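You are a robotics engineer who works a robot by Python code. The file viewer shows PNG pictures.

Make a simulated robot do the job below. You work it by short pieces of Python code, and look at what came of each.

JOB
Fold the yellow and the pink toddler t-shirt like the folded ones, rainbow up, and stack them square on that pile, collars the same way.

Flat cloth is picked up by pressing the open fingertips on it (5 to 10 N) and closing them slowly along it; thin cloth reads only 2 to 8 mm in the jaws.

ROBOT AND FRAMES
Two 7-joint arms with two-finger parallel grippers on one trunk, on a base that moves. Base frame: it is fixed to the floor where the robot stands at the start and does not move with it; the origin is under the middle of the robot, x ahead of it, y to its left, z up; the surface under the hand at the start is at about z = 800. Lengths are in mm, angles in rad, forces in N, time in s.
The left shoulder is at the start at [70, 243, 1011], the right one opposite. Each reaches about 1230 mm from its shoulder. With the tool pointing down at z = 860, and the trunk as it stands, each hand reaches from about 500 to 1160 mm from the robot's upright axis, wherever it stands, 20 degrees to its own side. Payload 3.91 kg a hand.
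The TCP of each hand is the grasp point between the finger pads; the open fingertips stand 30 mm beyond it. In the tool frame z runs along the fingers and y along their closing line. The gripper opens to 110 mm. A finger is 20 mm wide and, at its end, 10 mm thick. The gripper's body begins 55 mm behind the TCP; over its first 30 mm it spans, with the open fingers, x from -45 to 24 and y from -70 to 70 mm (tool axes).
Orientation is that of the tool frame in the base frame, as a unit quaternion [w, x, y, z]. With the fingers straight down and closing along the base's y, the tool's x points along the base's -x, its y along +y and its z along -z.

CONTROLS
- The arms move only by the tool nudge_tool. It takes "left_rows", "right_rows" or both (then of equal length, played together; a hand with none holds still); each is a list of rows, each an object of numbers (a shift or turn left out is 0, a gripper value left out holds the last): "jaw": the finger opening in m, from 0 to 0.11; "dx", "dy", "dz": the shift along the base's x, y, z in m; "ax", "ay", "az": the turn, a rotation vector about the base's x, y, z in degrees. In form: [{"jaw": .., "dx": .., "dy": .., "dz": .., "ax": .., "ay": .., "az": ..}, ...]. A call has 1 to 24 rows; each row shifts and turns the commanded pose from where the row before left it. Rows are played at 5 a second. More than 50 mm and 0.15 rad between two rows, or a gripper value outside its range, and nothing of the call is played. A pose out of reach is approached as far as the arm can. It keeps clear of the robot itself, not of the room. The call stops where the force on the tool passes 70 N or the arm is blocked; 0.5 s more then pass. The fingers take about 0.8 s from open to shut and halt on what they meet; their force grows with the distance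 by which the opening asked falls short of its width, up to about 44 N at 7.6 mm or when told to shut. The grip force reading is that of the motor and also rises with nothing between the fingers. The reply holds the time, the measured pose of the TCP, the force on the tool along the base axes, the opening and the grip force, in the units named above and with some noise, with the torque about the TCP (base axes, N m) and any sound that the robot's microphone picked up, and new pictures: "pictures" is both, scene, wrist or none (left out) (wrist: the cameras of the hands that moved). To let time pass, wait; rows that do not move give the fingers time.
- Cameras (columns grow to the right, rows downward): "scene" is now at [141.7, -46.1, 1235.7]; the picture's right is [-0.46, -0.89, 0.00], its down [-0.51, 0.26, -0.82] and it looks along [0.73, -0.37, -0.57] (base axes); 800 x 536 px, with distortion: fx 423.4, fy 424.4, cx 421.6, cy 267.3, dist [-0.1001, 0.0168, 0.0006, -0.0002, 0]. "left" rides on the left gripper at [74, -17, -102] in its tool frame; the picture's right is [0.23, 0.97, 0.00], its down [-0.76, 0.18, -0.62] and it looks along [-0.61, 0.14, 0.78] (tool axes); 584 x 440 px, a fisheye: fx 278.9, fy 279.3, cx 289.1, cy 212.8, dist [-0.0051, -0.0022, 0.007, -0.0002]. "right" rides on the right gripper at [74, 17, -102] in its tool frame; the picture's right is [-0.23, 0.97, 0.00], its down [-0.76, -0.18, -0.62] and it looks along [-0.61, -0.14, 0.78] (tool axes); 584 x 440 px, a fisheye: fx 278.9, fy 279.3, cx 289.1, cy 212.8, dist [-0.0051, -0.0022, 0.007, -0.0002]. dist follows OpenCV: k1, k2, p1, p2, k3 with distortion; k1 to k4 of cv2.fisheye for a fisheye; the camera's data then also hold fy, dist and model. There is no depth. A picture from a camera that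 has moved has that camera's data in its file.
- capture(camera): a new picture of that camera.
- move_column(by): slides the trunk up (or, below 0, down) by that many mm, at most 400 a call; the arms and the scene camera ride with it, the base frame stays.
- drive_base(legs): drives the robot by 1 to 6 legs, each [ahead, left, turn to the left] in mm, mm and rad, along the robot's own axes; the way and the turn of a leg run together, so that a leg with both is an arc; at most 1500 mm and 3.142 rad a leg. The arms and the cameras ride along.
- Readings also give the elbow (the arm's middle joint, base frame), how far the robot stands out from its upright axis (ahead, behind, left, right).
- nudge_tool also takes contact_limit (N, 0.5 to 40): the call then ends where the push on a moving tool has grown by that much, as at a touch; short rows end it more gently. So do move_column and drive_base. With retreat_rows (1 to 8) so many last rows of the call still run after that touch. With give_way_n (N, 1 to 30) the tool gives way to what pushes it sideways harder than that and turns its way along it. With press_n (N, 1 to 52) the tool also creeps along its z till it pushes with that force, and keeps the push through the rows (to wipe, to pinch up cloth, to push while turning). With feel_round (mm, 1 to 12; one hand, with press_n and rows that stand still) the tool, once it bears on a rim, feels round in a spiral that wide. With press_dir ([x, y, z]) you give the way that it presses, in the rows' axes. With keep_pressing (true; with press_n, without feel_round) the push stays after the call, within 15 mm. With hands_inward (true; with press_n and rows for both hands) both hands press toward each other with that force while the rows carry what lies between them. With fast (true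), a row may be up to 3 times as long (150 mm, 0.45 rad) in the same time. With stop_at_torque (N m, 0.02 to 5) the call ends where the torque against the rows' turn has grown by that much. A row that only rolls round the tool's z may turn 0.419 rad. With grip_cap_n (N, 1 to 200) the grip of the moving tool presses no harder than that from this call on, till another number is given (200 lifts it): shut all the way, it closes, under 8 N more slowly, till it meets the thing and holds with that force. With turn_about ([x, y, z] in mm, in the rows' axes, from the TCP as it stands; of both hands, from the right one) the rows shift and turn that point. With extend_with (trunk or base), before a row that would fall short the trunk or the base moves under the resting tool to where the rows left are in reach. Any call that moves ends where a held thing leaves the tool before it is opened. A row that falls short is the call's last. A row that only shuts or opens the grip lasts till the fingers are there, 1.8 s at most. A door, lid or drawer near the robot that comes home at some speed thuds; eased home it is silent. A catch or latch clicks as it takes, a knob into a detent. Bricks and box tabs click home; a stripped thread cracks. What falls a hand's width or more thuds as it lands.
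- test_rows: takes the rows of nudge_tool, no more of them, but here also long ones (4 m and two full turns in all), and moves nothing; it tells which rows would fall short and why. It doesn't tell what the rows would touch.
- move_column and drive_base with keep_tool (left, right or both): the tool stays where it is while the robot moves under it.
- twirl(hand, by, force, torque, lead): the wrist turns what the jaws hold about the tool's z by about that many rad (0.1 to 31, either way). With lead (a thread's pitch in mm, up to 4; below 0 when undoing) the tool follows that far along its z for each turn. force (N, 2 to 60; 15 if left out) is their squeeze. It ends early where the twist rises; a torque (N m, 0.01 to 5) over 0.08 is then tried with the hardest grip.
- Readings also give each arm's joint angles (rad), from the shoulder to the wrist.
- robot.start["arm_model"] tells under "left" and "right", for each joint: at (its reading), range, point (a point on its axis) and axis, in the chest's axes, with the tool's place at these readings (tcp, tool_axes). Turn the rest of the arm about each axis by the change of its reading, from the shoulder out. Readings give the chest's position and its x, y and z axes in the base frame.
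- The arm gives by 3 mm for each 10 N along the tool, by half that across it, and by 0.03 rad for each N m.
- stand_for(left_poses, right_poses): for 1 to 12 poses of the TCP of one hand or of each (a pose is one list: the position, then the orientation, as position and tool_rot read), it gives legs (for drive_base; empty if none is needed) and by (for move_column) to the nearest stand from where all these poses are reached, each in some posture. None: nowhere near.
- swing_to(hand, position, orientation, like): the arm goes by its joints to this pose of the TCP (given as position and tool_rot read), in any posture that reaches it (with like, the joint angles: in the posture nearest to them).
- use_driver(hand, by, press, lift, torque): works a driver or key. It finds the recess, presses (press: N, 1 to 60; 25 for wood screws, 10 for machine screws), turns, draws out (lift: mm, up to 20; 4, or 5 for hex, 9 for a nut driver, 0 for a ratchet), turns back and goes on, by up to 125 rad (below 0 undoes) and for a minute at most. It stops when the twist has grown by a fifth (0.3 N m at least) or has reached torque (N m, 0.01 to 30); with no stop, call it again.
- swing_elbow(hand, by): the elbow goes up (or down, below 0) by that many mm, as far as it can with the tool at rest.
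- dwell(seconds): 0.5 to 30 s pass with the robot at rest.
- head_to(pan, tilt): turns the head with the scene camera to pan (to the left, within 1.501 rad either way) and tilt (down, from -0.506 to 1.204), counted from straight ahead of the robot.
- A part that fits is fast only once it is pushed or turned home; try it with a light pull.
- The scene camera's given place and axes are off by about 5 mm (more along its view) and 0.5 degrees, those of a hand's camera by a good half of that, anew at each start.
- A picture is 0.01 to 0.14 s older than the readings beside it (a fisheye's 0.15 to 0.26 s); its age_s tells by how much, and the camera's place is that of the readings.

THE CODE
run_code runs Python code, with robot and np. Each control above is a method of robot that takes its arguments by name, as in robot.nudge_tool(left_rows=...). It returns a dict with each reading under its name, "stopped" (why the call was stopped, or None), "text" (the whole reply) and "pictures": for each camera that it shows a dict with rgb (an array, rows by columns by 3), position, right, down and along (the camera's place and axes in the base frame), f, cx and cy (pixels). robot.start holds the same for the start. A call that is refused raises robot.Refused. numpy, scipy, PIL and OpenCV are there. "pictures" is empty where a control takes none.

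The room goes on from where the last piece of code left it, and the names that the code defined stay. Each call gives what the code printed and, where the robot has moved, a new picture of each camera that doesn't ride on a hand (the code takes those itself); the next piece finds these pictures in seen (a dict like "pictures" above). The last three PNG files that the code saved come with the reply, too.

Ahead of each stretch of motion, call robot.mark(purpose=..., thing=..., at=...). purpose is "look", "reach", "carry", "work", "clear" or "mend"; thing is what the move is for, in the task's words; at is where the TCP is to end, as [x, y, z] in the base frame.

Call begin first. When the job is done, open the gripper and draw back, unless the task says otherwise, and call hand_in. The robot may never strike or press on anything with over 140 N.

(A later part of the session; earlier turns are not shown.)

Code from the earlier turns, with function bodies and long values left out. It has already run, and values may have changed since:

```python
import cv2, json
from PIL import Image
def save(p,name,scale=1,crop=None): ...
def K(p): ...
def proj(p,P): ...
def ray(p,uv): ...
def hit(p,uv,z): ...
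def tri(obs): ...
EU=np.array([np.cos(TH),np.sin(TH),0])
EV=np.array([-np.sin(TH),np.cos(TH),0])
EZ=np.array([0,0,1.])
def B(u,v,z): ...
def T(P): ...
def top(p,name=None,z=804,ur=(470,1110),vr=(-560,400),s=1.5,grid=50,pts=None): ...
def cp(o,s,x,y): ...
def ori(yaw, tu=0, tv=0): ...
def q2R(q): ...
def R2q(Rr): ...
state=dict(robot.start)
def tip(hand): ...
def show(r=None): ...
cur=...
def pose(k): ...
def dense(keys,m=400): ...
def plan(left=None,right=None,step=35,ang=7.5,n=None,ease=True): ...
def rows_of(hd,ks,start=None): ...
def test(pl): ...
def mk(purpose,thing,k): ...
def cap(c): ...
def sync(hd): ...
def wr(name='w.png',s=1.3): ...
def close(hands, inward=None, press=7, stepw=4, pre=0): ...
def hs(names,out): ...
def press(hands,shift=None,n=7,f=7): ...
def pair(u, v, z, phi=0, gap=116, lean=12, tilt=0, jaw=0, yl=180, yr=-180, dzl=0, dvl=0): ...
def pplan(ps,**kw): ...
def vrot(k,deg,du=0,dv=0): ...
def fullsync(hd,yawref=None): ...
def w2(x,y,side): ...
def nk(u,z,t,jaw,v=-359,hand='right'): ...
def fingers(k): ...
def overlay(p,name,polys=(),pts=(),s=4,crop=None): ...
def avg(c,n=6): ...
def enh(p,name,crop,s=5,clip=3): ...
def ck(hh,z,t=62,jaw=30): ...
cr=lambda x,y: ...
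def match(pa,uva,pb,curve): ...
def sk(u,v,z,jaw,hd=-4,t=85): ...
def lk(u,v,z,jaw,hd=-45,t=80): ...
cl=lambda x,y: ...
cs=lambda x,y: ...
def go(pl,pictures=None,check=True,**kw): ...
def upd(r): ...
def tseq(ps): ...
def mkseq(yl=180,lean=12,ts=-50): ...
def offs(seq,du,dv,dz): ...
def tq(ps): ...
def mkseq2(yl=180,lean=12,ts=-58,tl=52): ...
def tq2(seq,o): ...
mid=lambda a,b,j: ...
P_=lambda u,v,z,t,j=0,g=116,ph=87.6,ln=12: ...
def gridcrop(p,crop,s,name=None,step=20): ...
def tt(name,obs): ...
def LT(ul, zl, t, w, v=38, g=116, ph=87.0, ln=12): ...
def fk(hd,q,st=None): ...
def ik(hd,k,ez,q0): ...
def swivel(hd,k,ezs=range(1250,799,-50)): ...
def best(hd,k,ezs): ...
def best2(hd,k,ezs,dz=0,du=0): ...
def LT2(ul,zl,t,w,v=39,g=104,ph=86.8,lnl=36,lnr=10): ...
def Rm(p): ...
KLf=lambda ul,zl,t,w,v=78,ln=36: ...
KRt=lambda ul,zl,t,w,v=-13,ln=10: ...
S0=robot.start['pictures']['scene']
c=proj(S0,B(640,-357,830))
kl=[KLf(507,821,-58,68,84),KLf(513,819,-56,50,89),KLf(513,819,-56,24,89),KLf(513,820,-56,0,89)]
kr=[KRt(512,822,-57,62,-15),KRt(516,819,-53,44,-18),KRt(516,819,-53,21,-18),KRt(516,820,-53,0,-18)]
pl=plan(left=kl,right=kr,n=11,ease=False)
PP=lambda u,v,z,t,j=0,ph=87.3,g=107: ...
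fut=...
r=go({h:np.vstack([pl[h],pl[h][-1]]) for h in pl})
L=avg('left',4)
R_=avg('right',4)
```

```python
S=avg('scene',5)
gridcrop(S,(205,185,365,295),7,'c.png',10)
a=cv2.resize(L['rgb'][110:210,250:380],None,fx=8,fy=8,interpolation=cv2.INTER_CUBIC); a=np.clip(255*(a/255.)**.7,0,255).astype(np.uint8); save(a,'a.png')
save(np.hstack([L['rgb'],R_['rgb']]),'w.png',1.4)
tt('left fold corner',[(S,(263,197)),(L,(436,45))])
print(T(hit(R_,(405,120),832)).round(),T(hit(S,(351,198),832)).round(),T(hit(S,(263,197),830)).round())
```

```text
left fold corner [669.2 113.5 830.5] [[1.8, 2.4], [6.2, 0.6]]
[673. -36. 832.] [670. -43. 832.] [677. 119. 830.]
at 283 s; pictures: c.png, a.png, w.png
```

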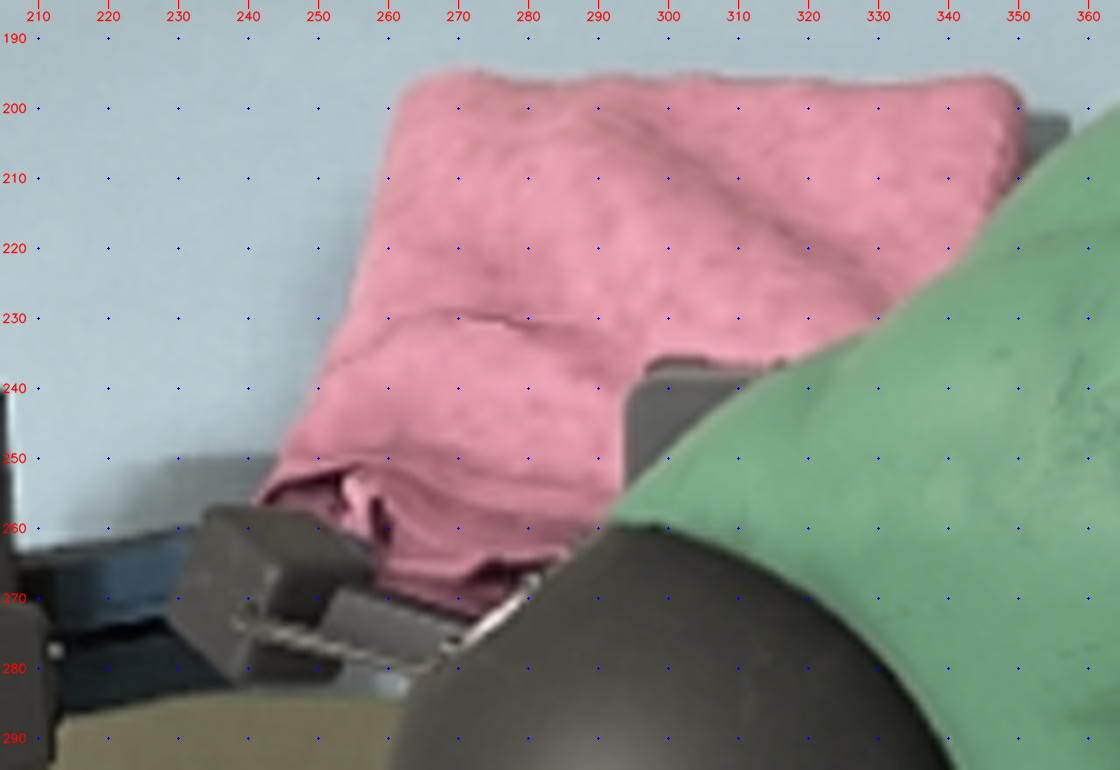

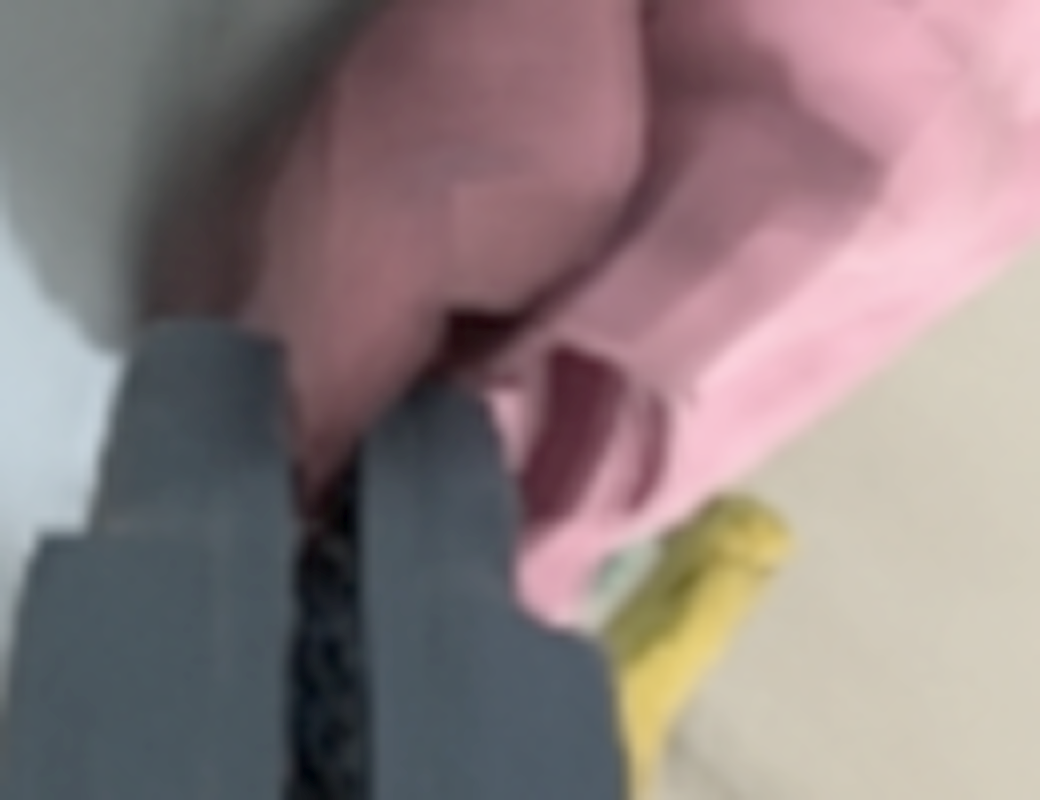

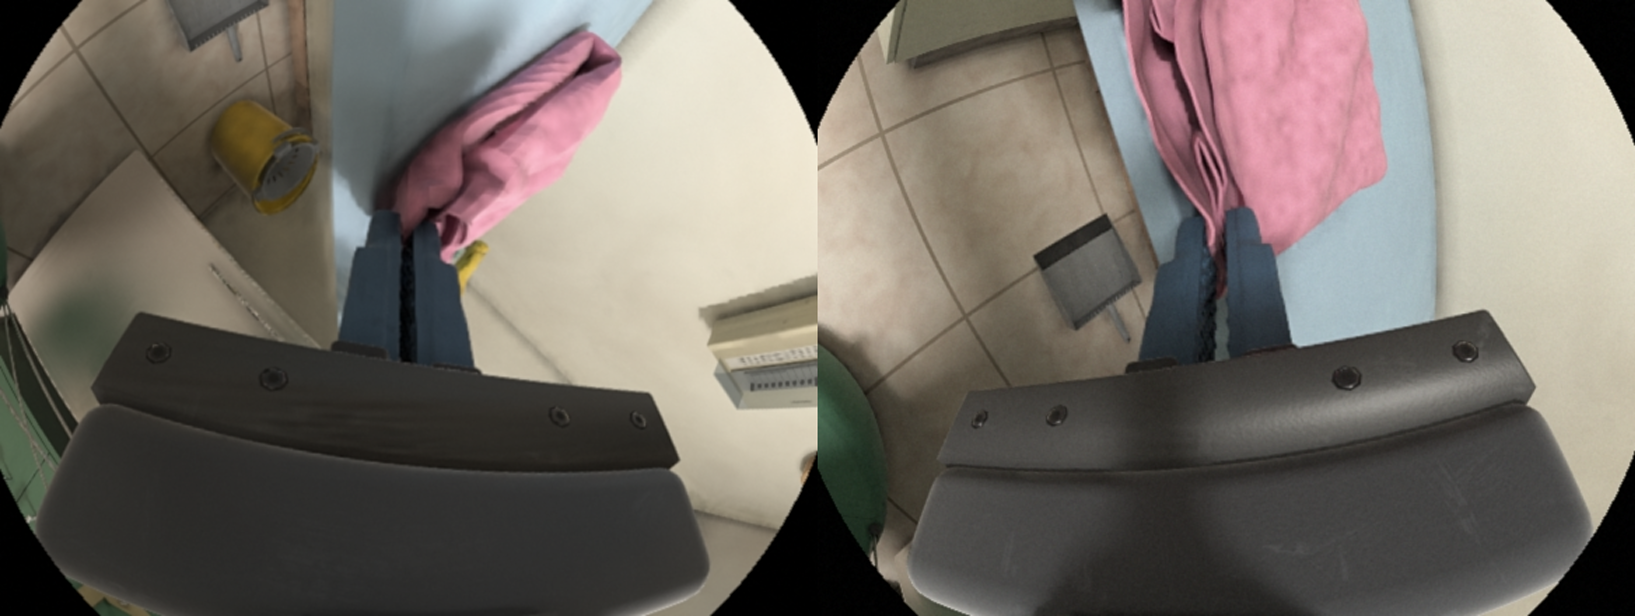

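```python
tt('hem left corner',[(L,(320,153)),(S,(241.5,256.5))])
tt('hem top',[(L,(333,162)),(S,(256,251))])
tt('hem top b',[(L,(329,157)),(S,(250,253))])
tt('hump',[(L,(360,130)),(S,(262,231))])
for z in (825,835,845): print(z,[T(hit(S,q,z)).round()[:2].tolist() for q in ((241.5,256.5),(250,253),(257,251),(270,255),(270,268),(270,230))])
print([T(x).round().tolist() for x in fingers(np.r_[tip('left'),cur['left'][3:]]).reshape(-1,3)])
print(proj(S,B(*tip('left'))),proj(S,B(*tip('right'))))
```

```text
hem left corner [522.4 111.6 826.7] [[7.5, 0.2], [0.7, 2.3]]
hem top [533.2  90.6 831.5] [[2.1, 0.1], [0.3, 0.8]]
hem top b [529.6  99.7 829.3] [[4.1, 0.1], [0.4, 1.4]]
hump [569.5  87.6 834.2] [[10.6, 0.9], [1.7, 4.0]]
825 [[529.0, 115.0], [537.0, 104.0], [542.0, 94.0], [533.0, 70.0], [504.0, 63.0], [592.0, 85.0]]
835 [[519.0, 109.0], [527.0, 98.0], [531.0, 88.0], [522.0, 65.0], [495.0, 58.0], [581.0, 80.0]]
845 [[509.0, 103.0], [517.0, 92.0], [521.0, 82.0], [512.0, 60.0], [485.0, 53.0], [569.0, 74.0]]
[[507.0, 82.0, 819.0], [516.0, 96.0, 813.0], [511.0, 96.0, 805.0], [501.0, 82.0, 811.0], [507.0, 82.0, 819.0], [516.0, 96.0, 813.0], [522.0, 96.0, 821.0], [512.0, 82.0, 827.0]]
[256.20004303 268.63682965] [323.35267364 267.38418636]
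at 283 s; pictures: none, as the robot has not moved
```

```python
kl=np.array([KLf(513,820,-56,14,89),KLf(513,820,-56,30,89),KLf(513,820,-56,46,89),KLf(514,820,-53,56,89),KLf(516,820,-47,56,89),KLf(518,820,-42,54,89),KLf(519,820,-38,50,89),KLf(519,820,-38,42,89),KLf(519,820,-38,34,89),KLf(519,820,-38,26,89),KLf(518,820,-38,17,89),KLf(517,820,-38,9,89),KLf(516,820,-38,0,89)])
mk('mend','pink t-shirt, take the hem into the left grip',kl[-1])
r=go({'left':kl}); show(r)
L=avg('left',4); R_=avg('right',4); S=avg('scene',4)
gridcrop(S,(205,185,365,295),6,'c.png',10)
gridcrop(L,(220,0,470,230),4,'a.png',10); gridcrop(R_,(180,0,420,230),4,'b.png',10);
```

```text
stopped: None 
left tip [513.8  88.4 816.7] F [ 0.5 -0.2  3.9] w 5.8 g 35.9 elbow [ 79. 599. 999.] j [ 0.63  1.41 -0.86  2.38 -1.83  0.62  2.22]
right tip [514.9 -16.6 815.6] F [1.3 0.2 0. ] w 6.4 g 15.4 elbow [ 525. -461. 1159.] j [ 1.75  0.15 -2.    2.25 -2.56  1.59  0.68]
t 285.5 chest [-123.7, -134.6, 1078.3]
at 286 s; pictures: scene, c.png, a.png, b.png
```

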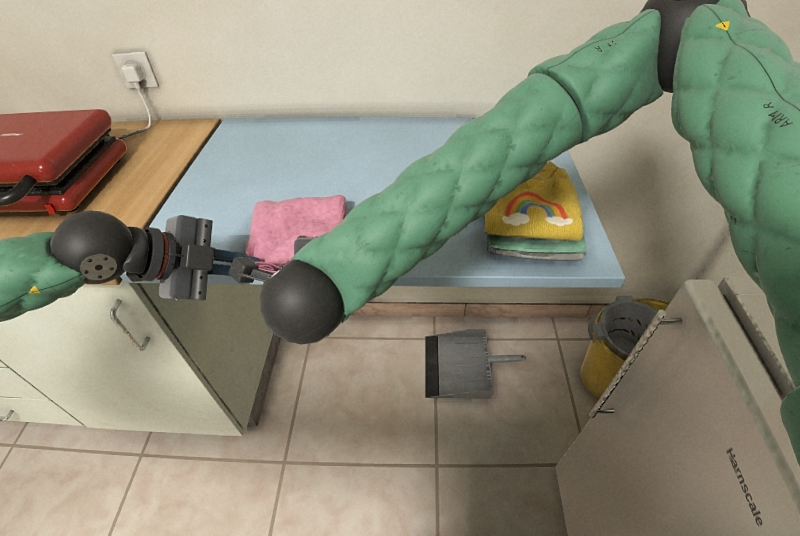

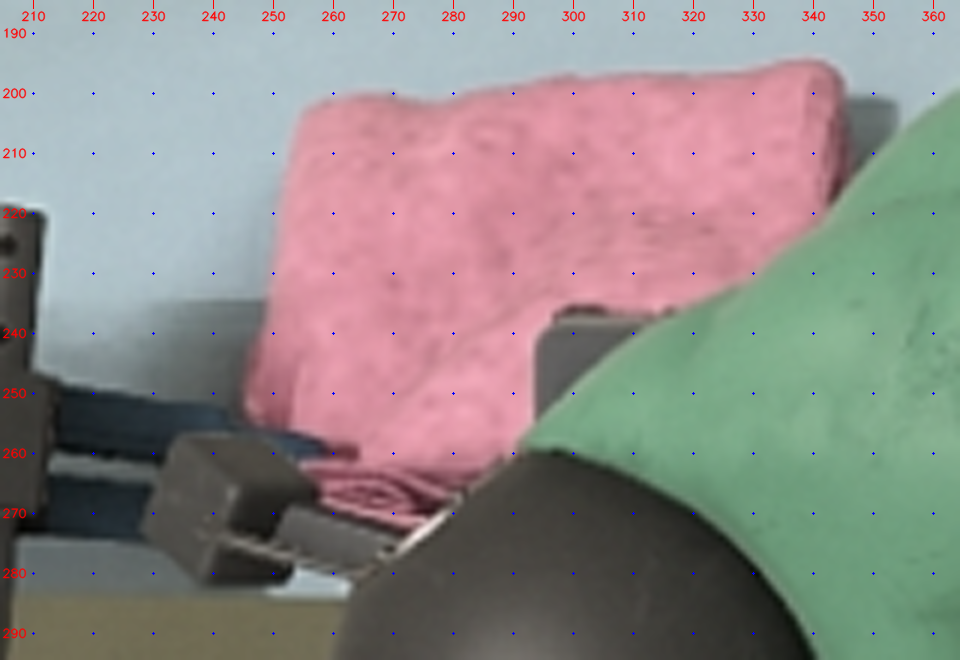

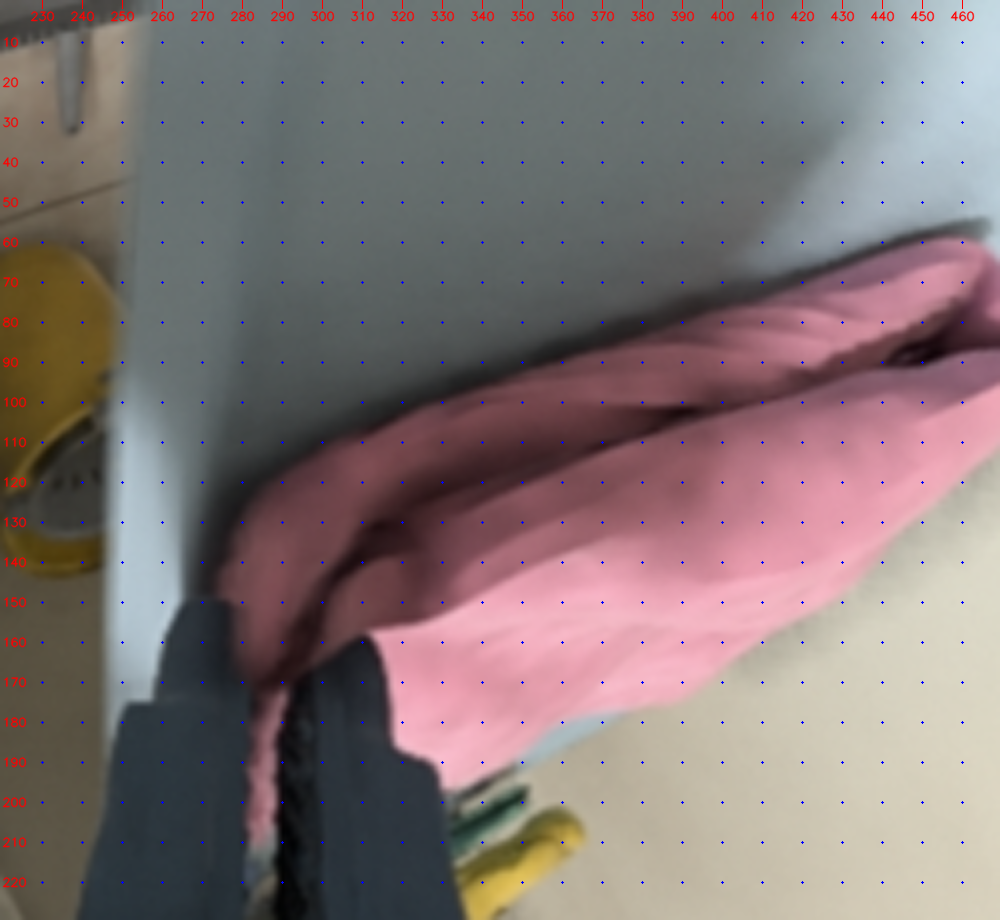

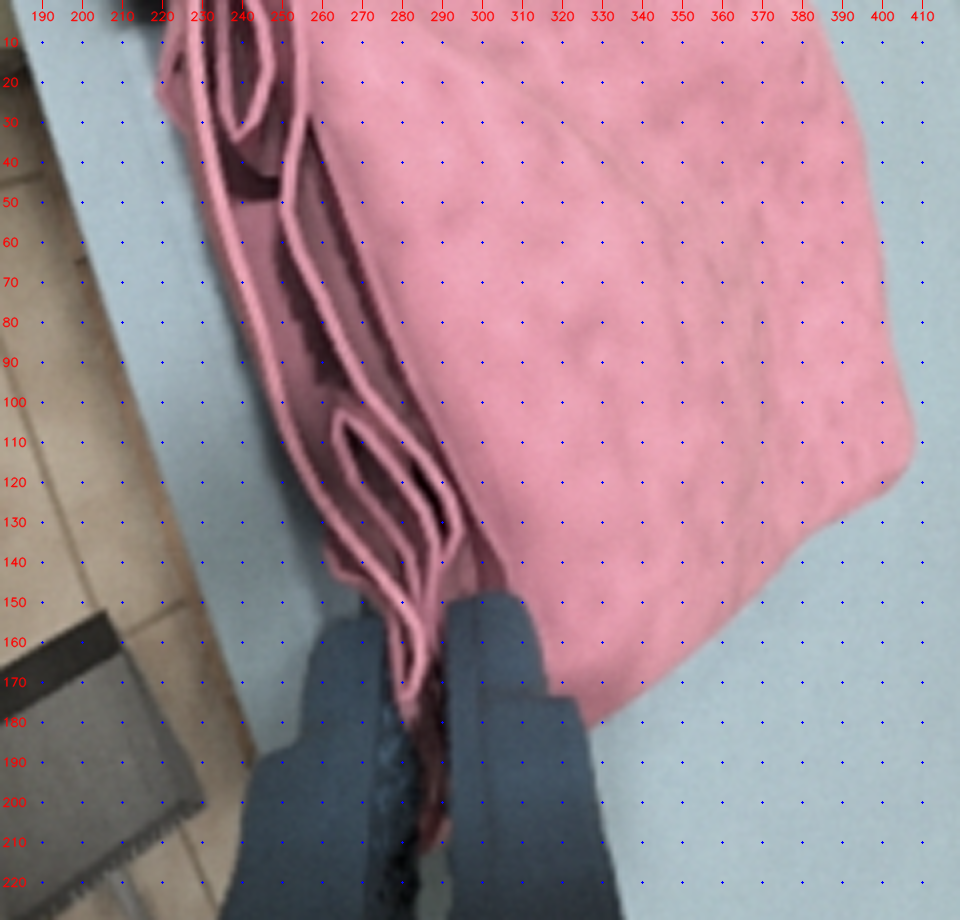

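```python
def PP(u,v,z,t,j=0,ph=87.3,g=106,dvl=0,dzl=0): return [pair(u,v,z,ph,g,36,t,j,dvl=dvl,dzl=dzl)[0],pair(u,v,z,ph,g,10,t,j,dvl=dvl,dzl=dzl)[1]]
ks=[PP(535,37,875,-38,ph=89),PP(580,38,940,-22,ph=88),PP(625,38,995,-4)]
mk('carry','pink t-shirt, onto the pile',PP(720,-361,895,50)[1])
r=go(pplan(ks,step=24,ang=6)); show(r)
wr()
S=avg('scene',4); gridcrop(S,(150,20,390,280),4,'c.png',20);
```

```text
stopped: None 
left tip [627.2  91.2 990.8] F [-0.2  0.3  0.8] w 5.5 g 34.4 elbow [268. 525. 978.] j [ 1.13  1.05 -0.82  1.96 -1.25  1.48  2.38]
right tip [621.7 -13.9 990.6] F [ 0.7  0.  -0.3] w 6.4 g 14.0 elbow [ 501. -548. 1209.] j [ 1.82  0.32 -1.61  1.78 -1.41  1.38 -0.06]
t 289.4 chest [-121.4, -136.3, 1079.2]
at 290 s; pictures: scene, w.png, c.png
```

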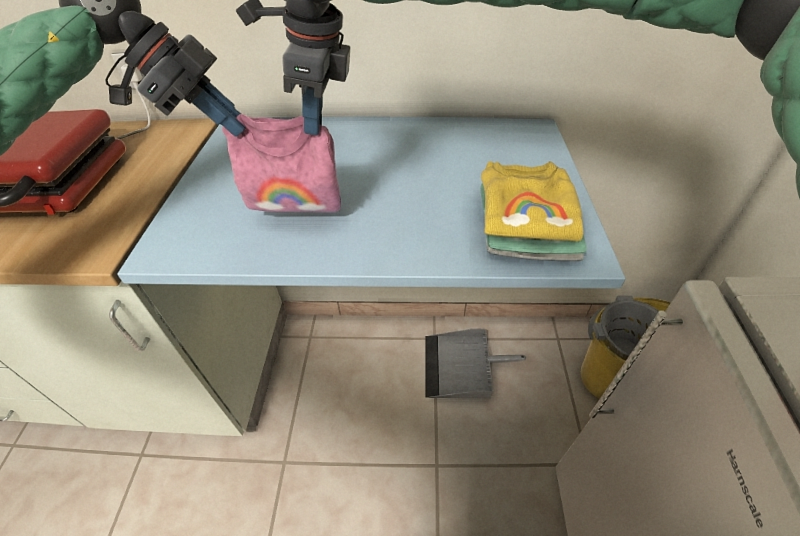

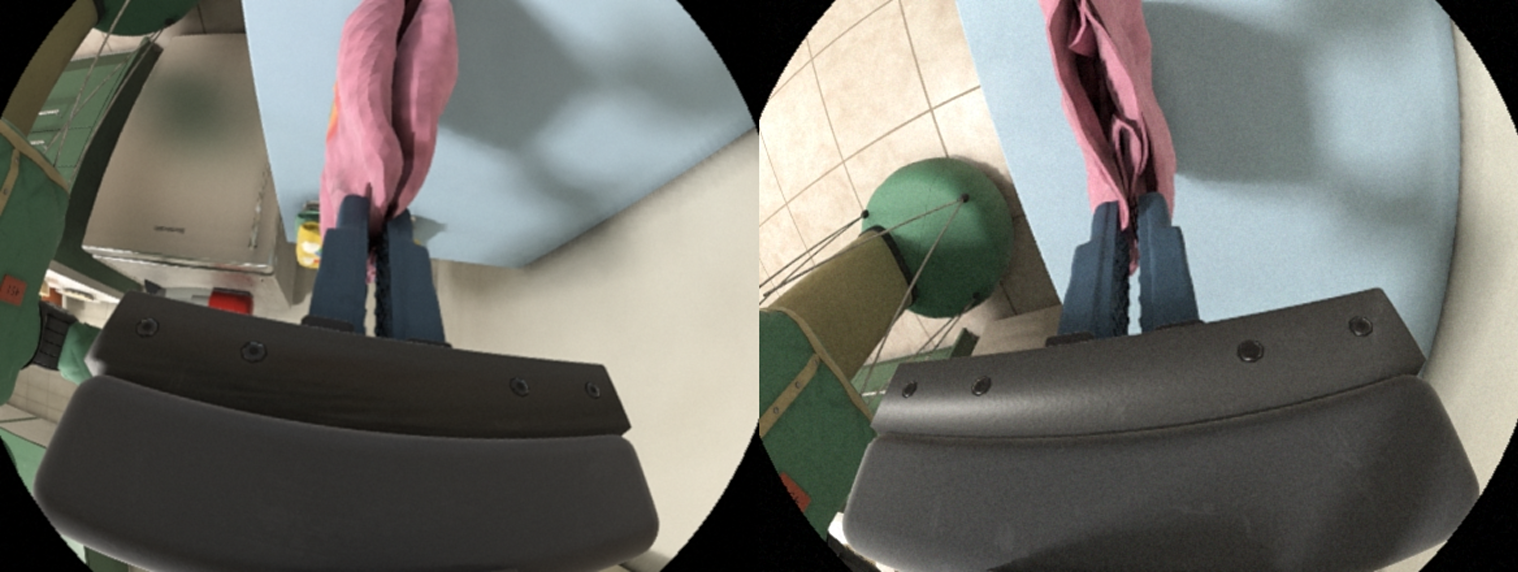

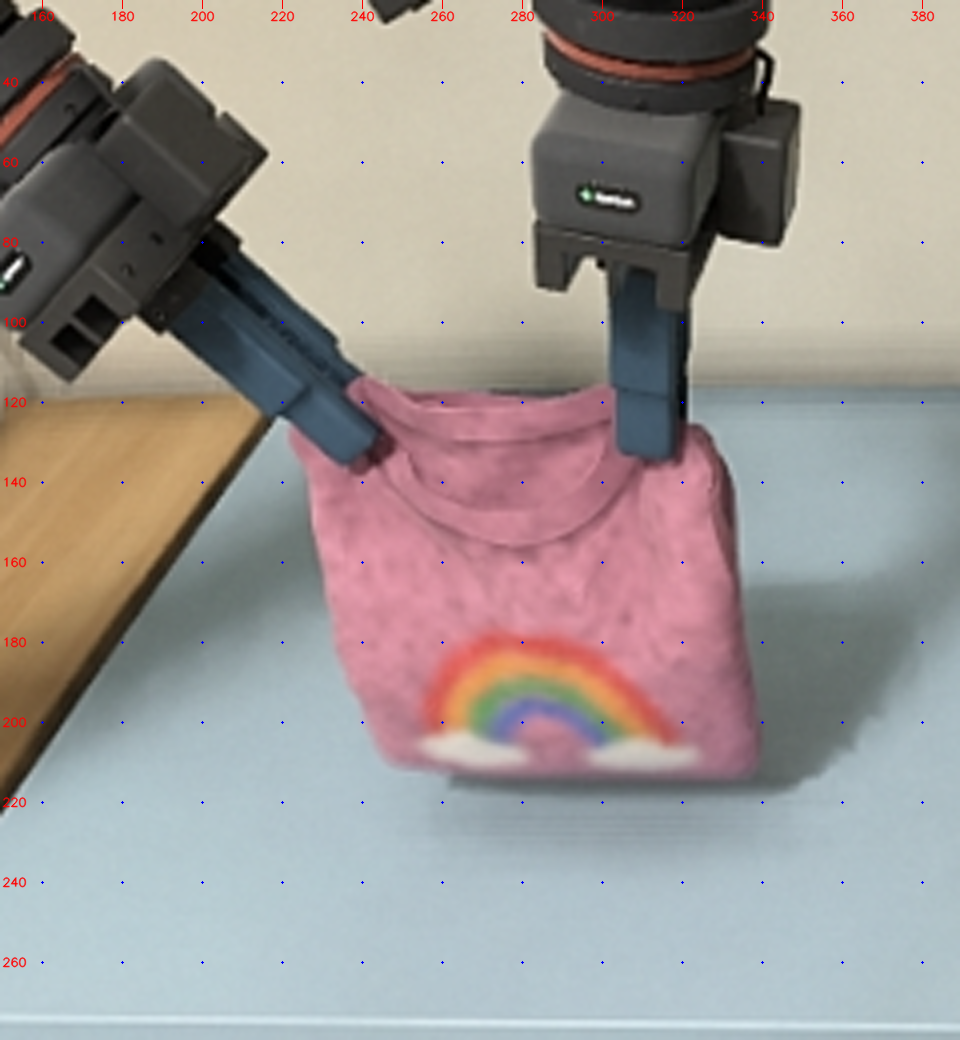

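```python
def front(p,name,u0,vr,zr,s=3,grid=20,pts=(),slope=0):
    vs=np.arange(vr[1],vr[0],-1/s); zs=np.arange(zr[1],zr[0],-1/s); V,Z=np.meshgrid(vs,zs)
    Pp=(u0+slope*(V-np.mean(vr)))[...,None]*EU+V[...,None]*EV+Z[...,None]*EZ
    uv=proj(p,Pp).astype(np.float32); im=cv2.remap(p['rgb'],uv[...,0],uv[...,1],cv2.INTER_CUBIC); ov=im.copy()
    for z in range(int(np.ceil(zr[0]/grid))*grid,zr[1],grid):
        y=int(round((zr[1]-z)*s)); cv2.line(ov,(0,y),(im.shape[1],y),(0,0,0),1); cv2.putText(im,str(z),(2,y-2),0,.45,(255,0,0),1,cv2.LINE_AA)
    for v in range(int(np.ceil(vr[0]/grid))*grid,vr[1],grid):
        x=int(round((vr[1]-v)*s)); cv2.line(ov,(x,0),(x,im.shape[0]),(0,0,0),1); cv2.putText(im,str(v),(x+2,12),0,.45,(0,0,255),1,cv2.LINE_AA)
    im=cv2.addWeighted(im,.75,ov,.25,0)
    for q in pts: cv2.drawMarker(im,(int(round((vr[1]-q[1])*s)),int(round((zr[1]-q[2])*s))),(255,0,0),cv2.MARKER_CROSS,12,1)
    Image.fromarray(im).save(name)
r=upd(robot.dwell(seconds=0.5)) if False else None
ims=[cap('scene') for i in range(6)]
print([ (p.get('age_s')) for p in ims])
S=avg('scene',6)
front(S,'a.png',618,(-90,170),(780,1040),pts=[tip('left'),tip('right')],slope=.05)
top(S,'b.png',z=865,ur=(490,790),vr=(-480,-230),s=3,grid=20)
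L=avg('left',4); R_=avg('right',4); save(np.hstack([L['rgb'],R_['rgb']]),'w.png',1.4)
```

```text
[0.099, 0.099, 0.099, 0.099, 0.099, 0.099]
at 290 s; pictures: a.png, b.png, w.png
```

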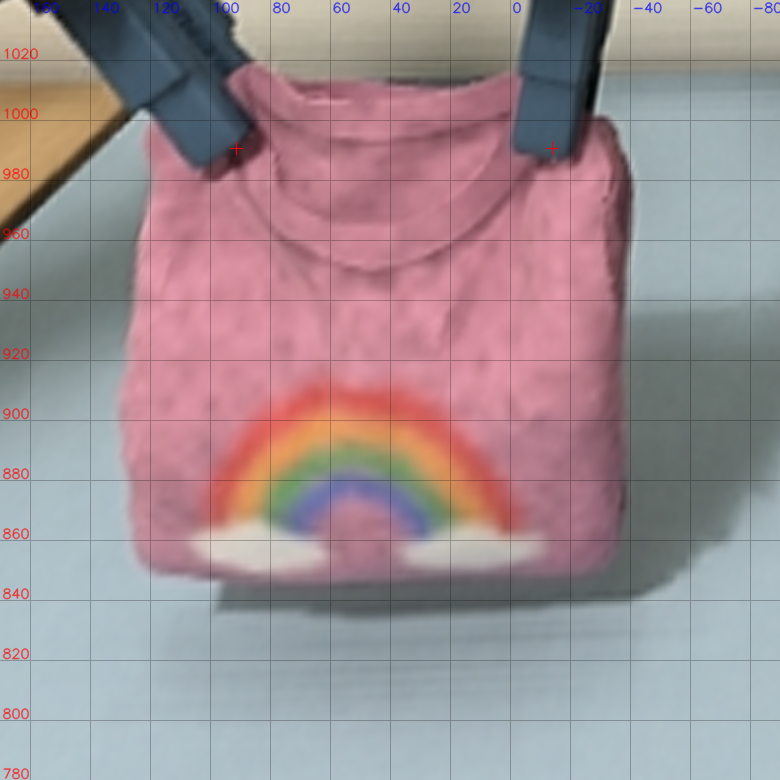

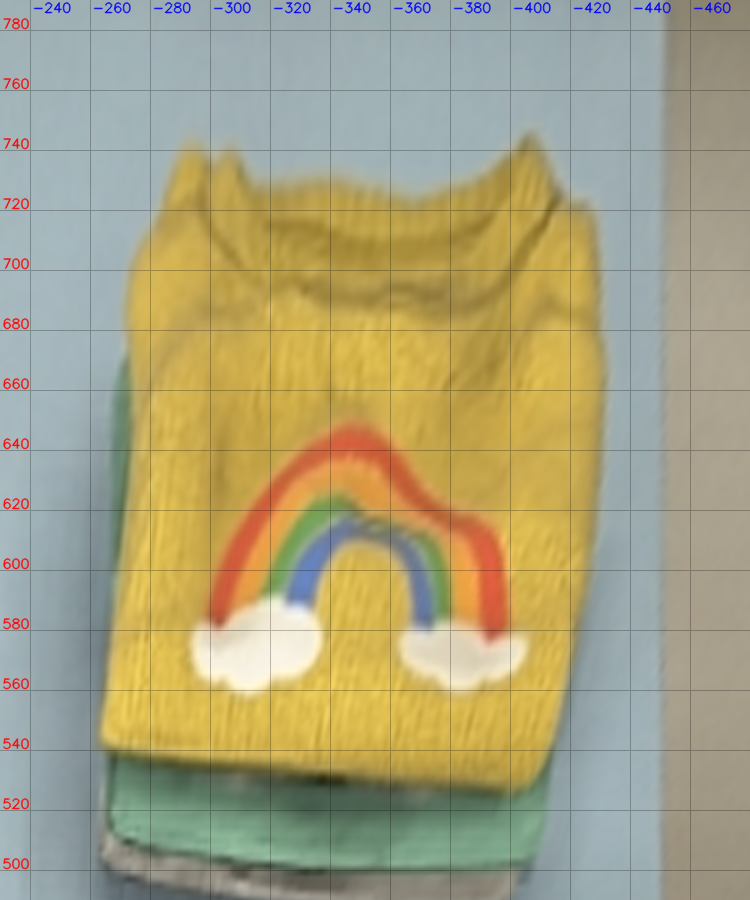

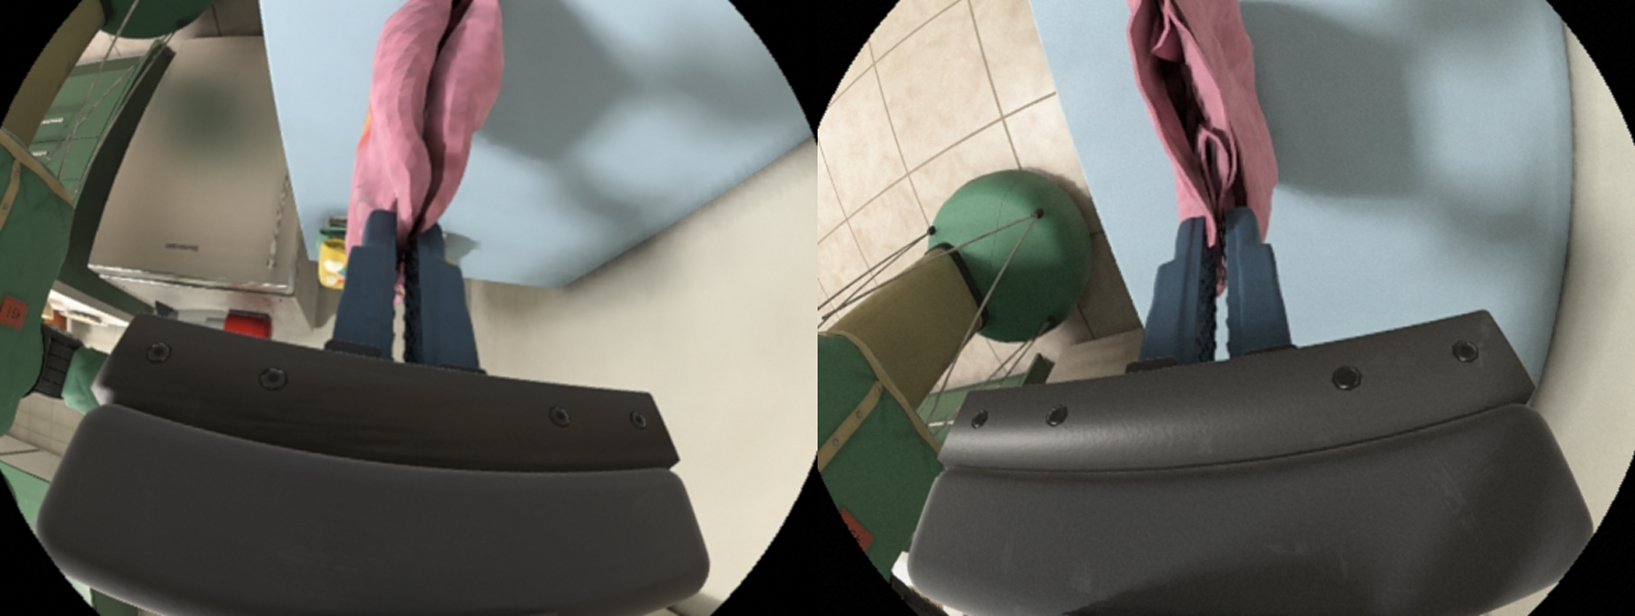

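```python
t0={h:tip(h) for h in cur}
r=upd(robot.move_column(by=115)); show(r)
for h in cur: cur[h][:3]+=tip(h)-t0[h]
ks=[PP(605,-150,1095,0),PP(556,-355,1056,3)]
fut=ks+[PP(560,-355,1025,8),PP(620,-358,1010,24),PP(680,-360,965,40),PP(710,-362,893,52),PP(765,-364,905,52,30),PP(790,-364,980,40,60)]
print(tq(fut))
pl=pplan(ks,step=28,ang=6); print(len(pl['left']))
q=np.array(state['right_joint angles']); 
for ez in (1260,1190,1120):
    q2,e=ik('right',ks[-1][1],ez,q); print(T(fk('right',q2)[2][3]).round(),q2.round(2),e.round(1))
    q2,e=ik('left',ks[-1][0],ez-60,np.array(state['left_joint angles'])); print('  L',T(fk('left',q2)[2][3]).round(),q2.round(2),e.round(1))
    q2,e=ik('left',fut[5][0],ez-60,q2); print('  L end',T(fk('left',q2)[2][3]).round(),T(fk('left',q2)[2][5]).round(),q2.round(2),e.round(1))
```

```text
stopped: None 
left tip [ 627.1   90.9 1104.6] F [-0.1  0.3  1. ] w 5.5 g 34.4 elbow [ 266.  526. 1094.] j [ 1.14  1.05 -0.83  1.96 -1.25  1.47  2.38]
right tip [ 622.5  -13.4 1104.1] F [ 0.4  0.3 -0.2] w 6.4 g 15.0 elbow [ 501. -548. 1321.] j [ 1.82  0.32 -1.6   1.78 -1.41  1.38 -0.06]
t 292.2 chest [-120.0, -136.4, 1193.6]
every row is in reach
16
[ 284. -862. 1260.] [ 1.79  1.06 -1.68  2.12 -1.3   1.45 -0.47] 0.0
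  L [ 480.  317. 1200.] [ 1.59  0.53 -1.51  1.98 -1.37  1.02  2.96] 0.0
  L end [ 533.  138. 1200.] [ 859. -186. 1002.] [ 1.62  0.17 -2.1   1.11 -0.2   1.37  2.33] 0.0
[ 293. -860. 1190.] [ 1.51  1.05 -1.34  2.12 -1.38  1.6  -0.44] 0.0
  L [ 481.  308. 1130.] [ 1.43  0.51 -1.33  1.98 -1.47  1.17  2.98] 0.0
  L end [ 526.  165. 1130.] [ 859. -186. 1002.] [ 1.47  0.23 -1.8   1.11 -0.49  1.43  2.49] 0.0
[ 304. -847. 1120.] [ 1.26  1.   -1.04  2.12 -1.45  1.74 -0.42] 0.0
  L [ 477.  286. 1060.] [ 1.28  0.46 -1.15  1.98 -1.56  1.32  2.99] 0.0
  L end [ 512.  170. 1060.] [ 859. -186. 1002.] [ 1.32  0.24 -1.5   1.11 -0.75  1.52  2.62] 0.0
at 292 s; pictures: scene
```

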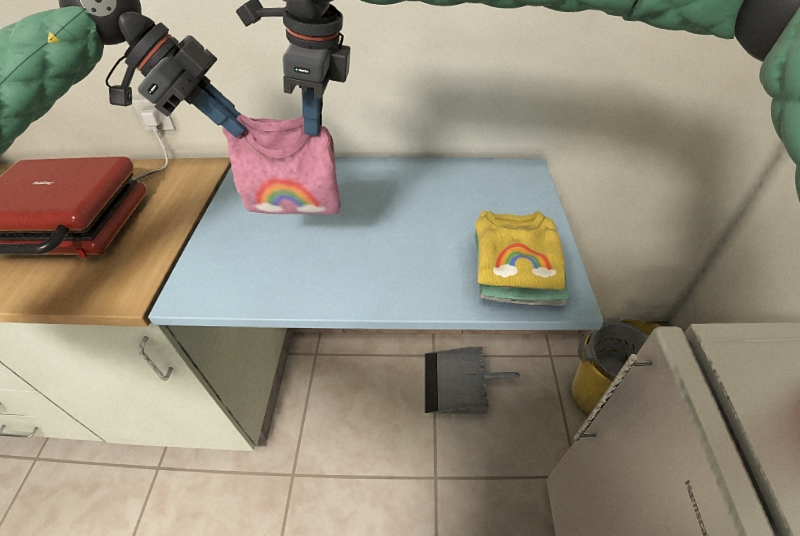

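```python
r=go(pl); show(r)
S=avg('scene',5)
front(S,'a.png',550,(-480,-230),(780,1100),pts=[tip('left'),tip('right')],slope=.05,s=2.6)
L=avg('left',4); R_=avg('right',4); save(np.hstack([L['rgb'],R_['rgb']]),'w.png',1.4)
```

```text
stopped: None 
left tip [ 556.8 -302.5 1052.7] F [-0.   0.7  0.9] w 5.5 g 34.9 elbow [ 467.  283. 1046.] j [ 1.24  0.46 -1.1   2.01 -1.59  1.35  3.  ]
right tip [ 552.  -408.1 1053.2] F [ 1.   0.1 -0.4] w 6.4 g 14.2 elbow [ 283. -870. 1249.] j [ 1.77  1.06 -1.62  2.14 -1.32  1.47 -0.44]
t 297.4 chest [-122.8, -142.3, 1192.4]
at 298 s; pictures: scene, a.png, w.png
```

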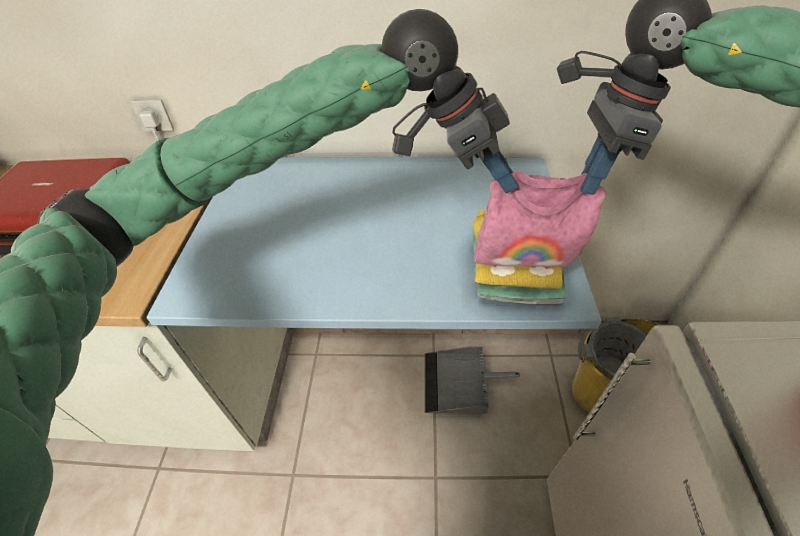

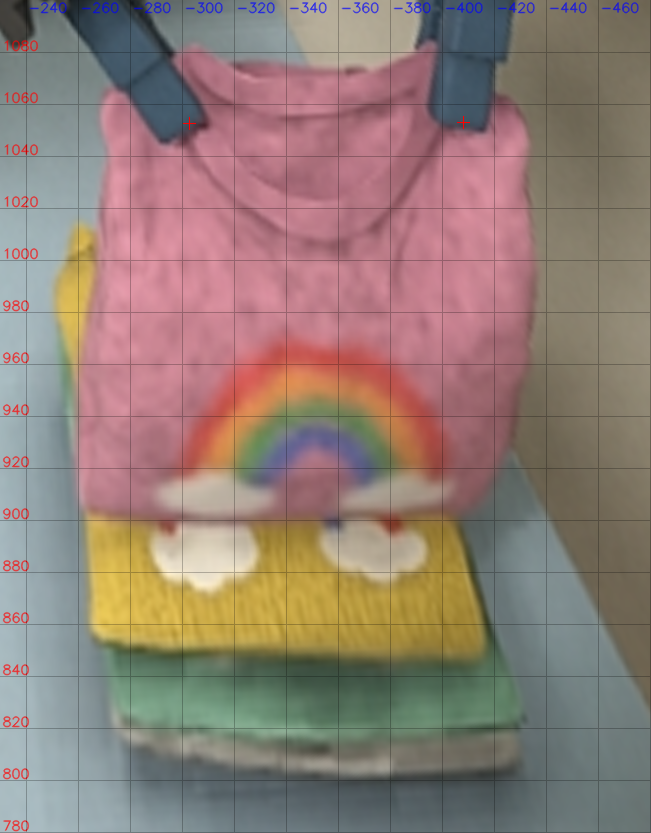

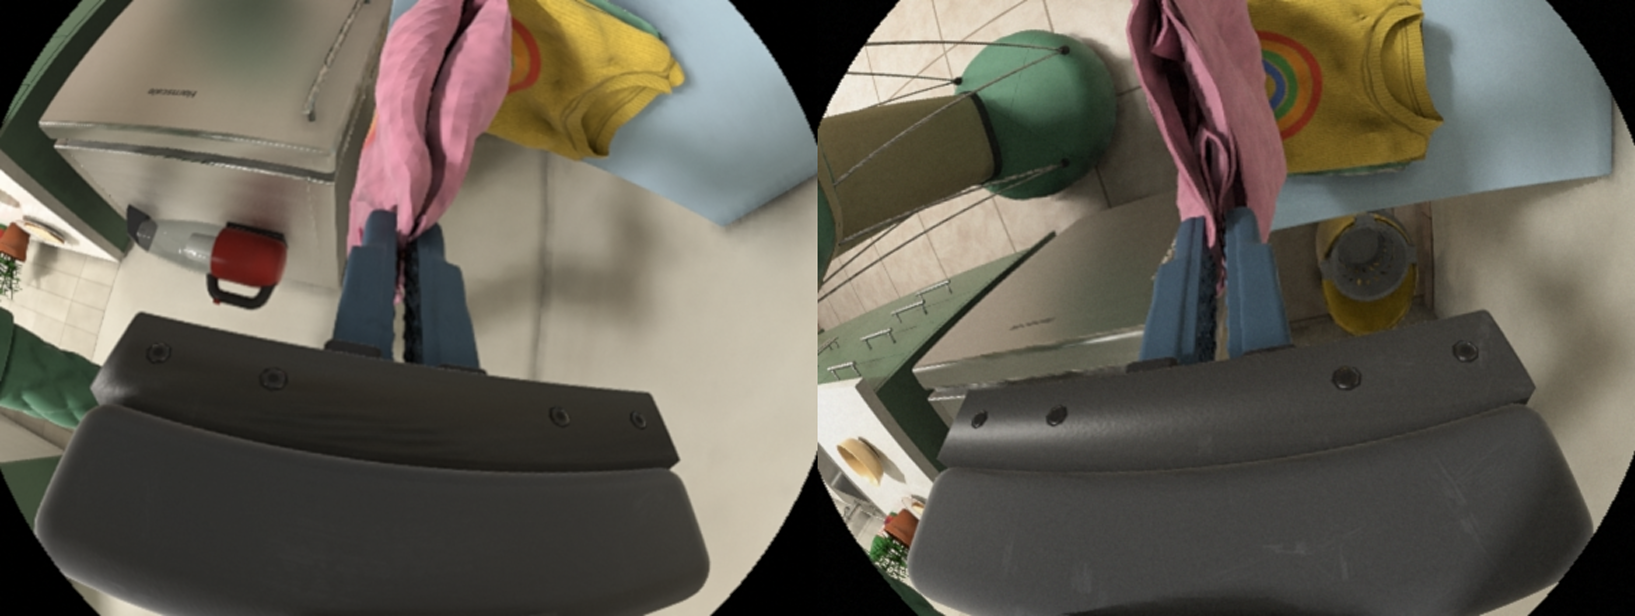

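```python
ks=[PP(558,-359,1030,8),PP(590,-359.5,1018,17),PP(640,-360,994,31),PP(681,-361,953,44),PP(701,-362,903,53)]
mk('carry','pink t-shirt, onto the pile',ks[-1][1])
pl=pplan(ks,step=17,ang=5); print(len(pl['left']))
r=go(pl); show(r)
S=avg('scene',5); L=avg('left',4); R_=avg('right',4); save(np.hstack([L['rgb'],R_['rgb']]),'w.png',1.4)
gridcrop(S,(440,170,610,320),6,'c.png',10)
top(S,'b.png',z=880,ur=(470,790),vr=(-480,-230),s=3,grid=20)
```

```text
16
stopped: None 
left tip [ 701.9 -309.6  899.4] F [-0.7  1.1  0.3] w 5.3 g 33.8 elbow [477. 160. 972.] j [ 1.11  0.23 -1.11  1.2  -1.05  1.67  2.8 ]
right tip [ 696.3 -414.8  899.6] F [0.6 0.7 0.3] w 6.2 g 13.5 elbow [ 439. -718. 1153.] j [ 1.49  0.66 -1.74  1.29 -0.84  1.92 -0.74]
t 301.9 chest [-119.9, -143.4, 1193.0]
at 303 s; pictures: scene, w.png, c.png, b.png
```

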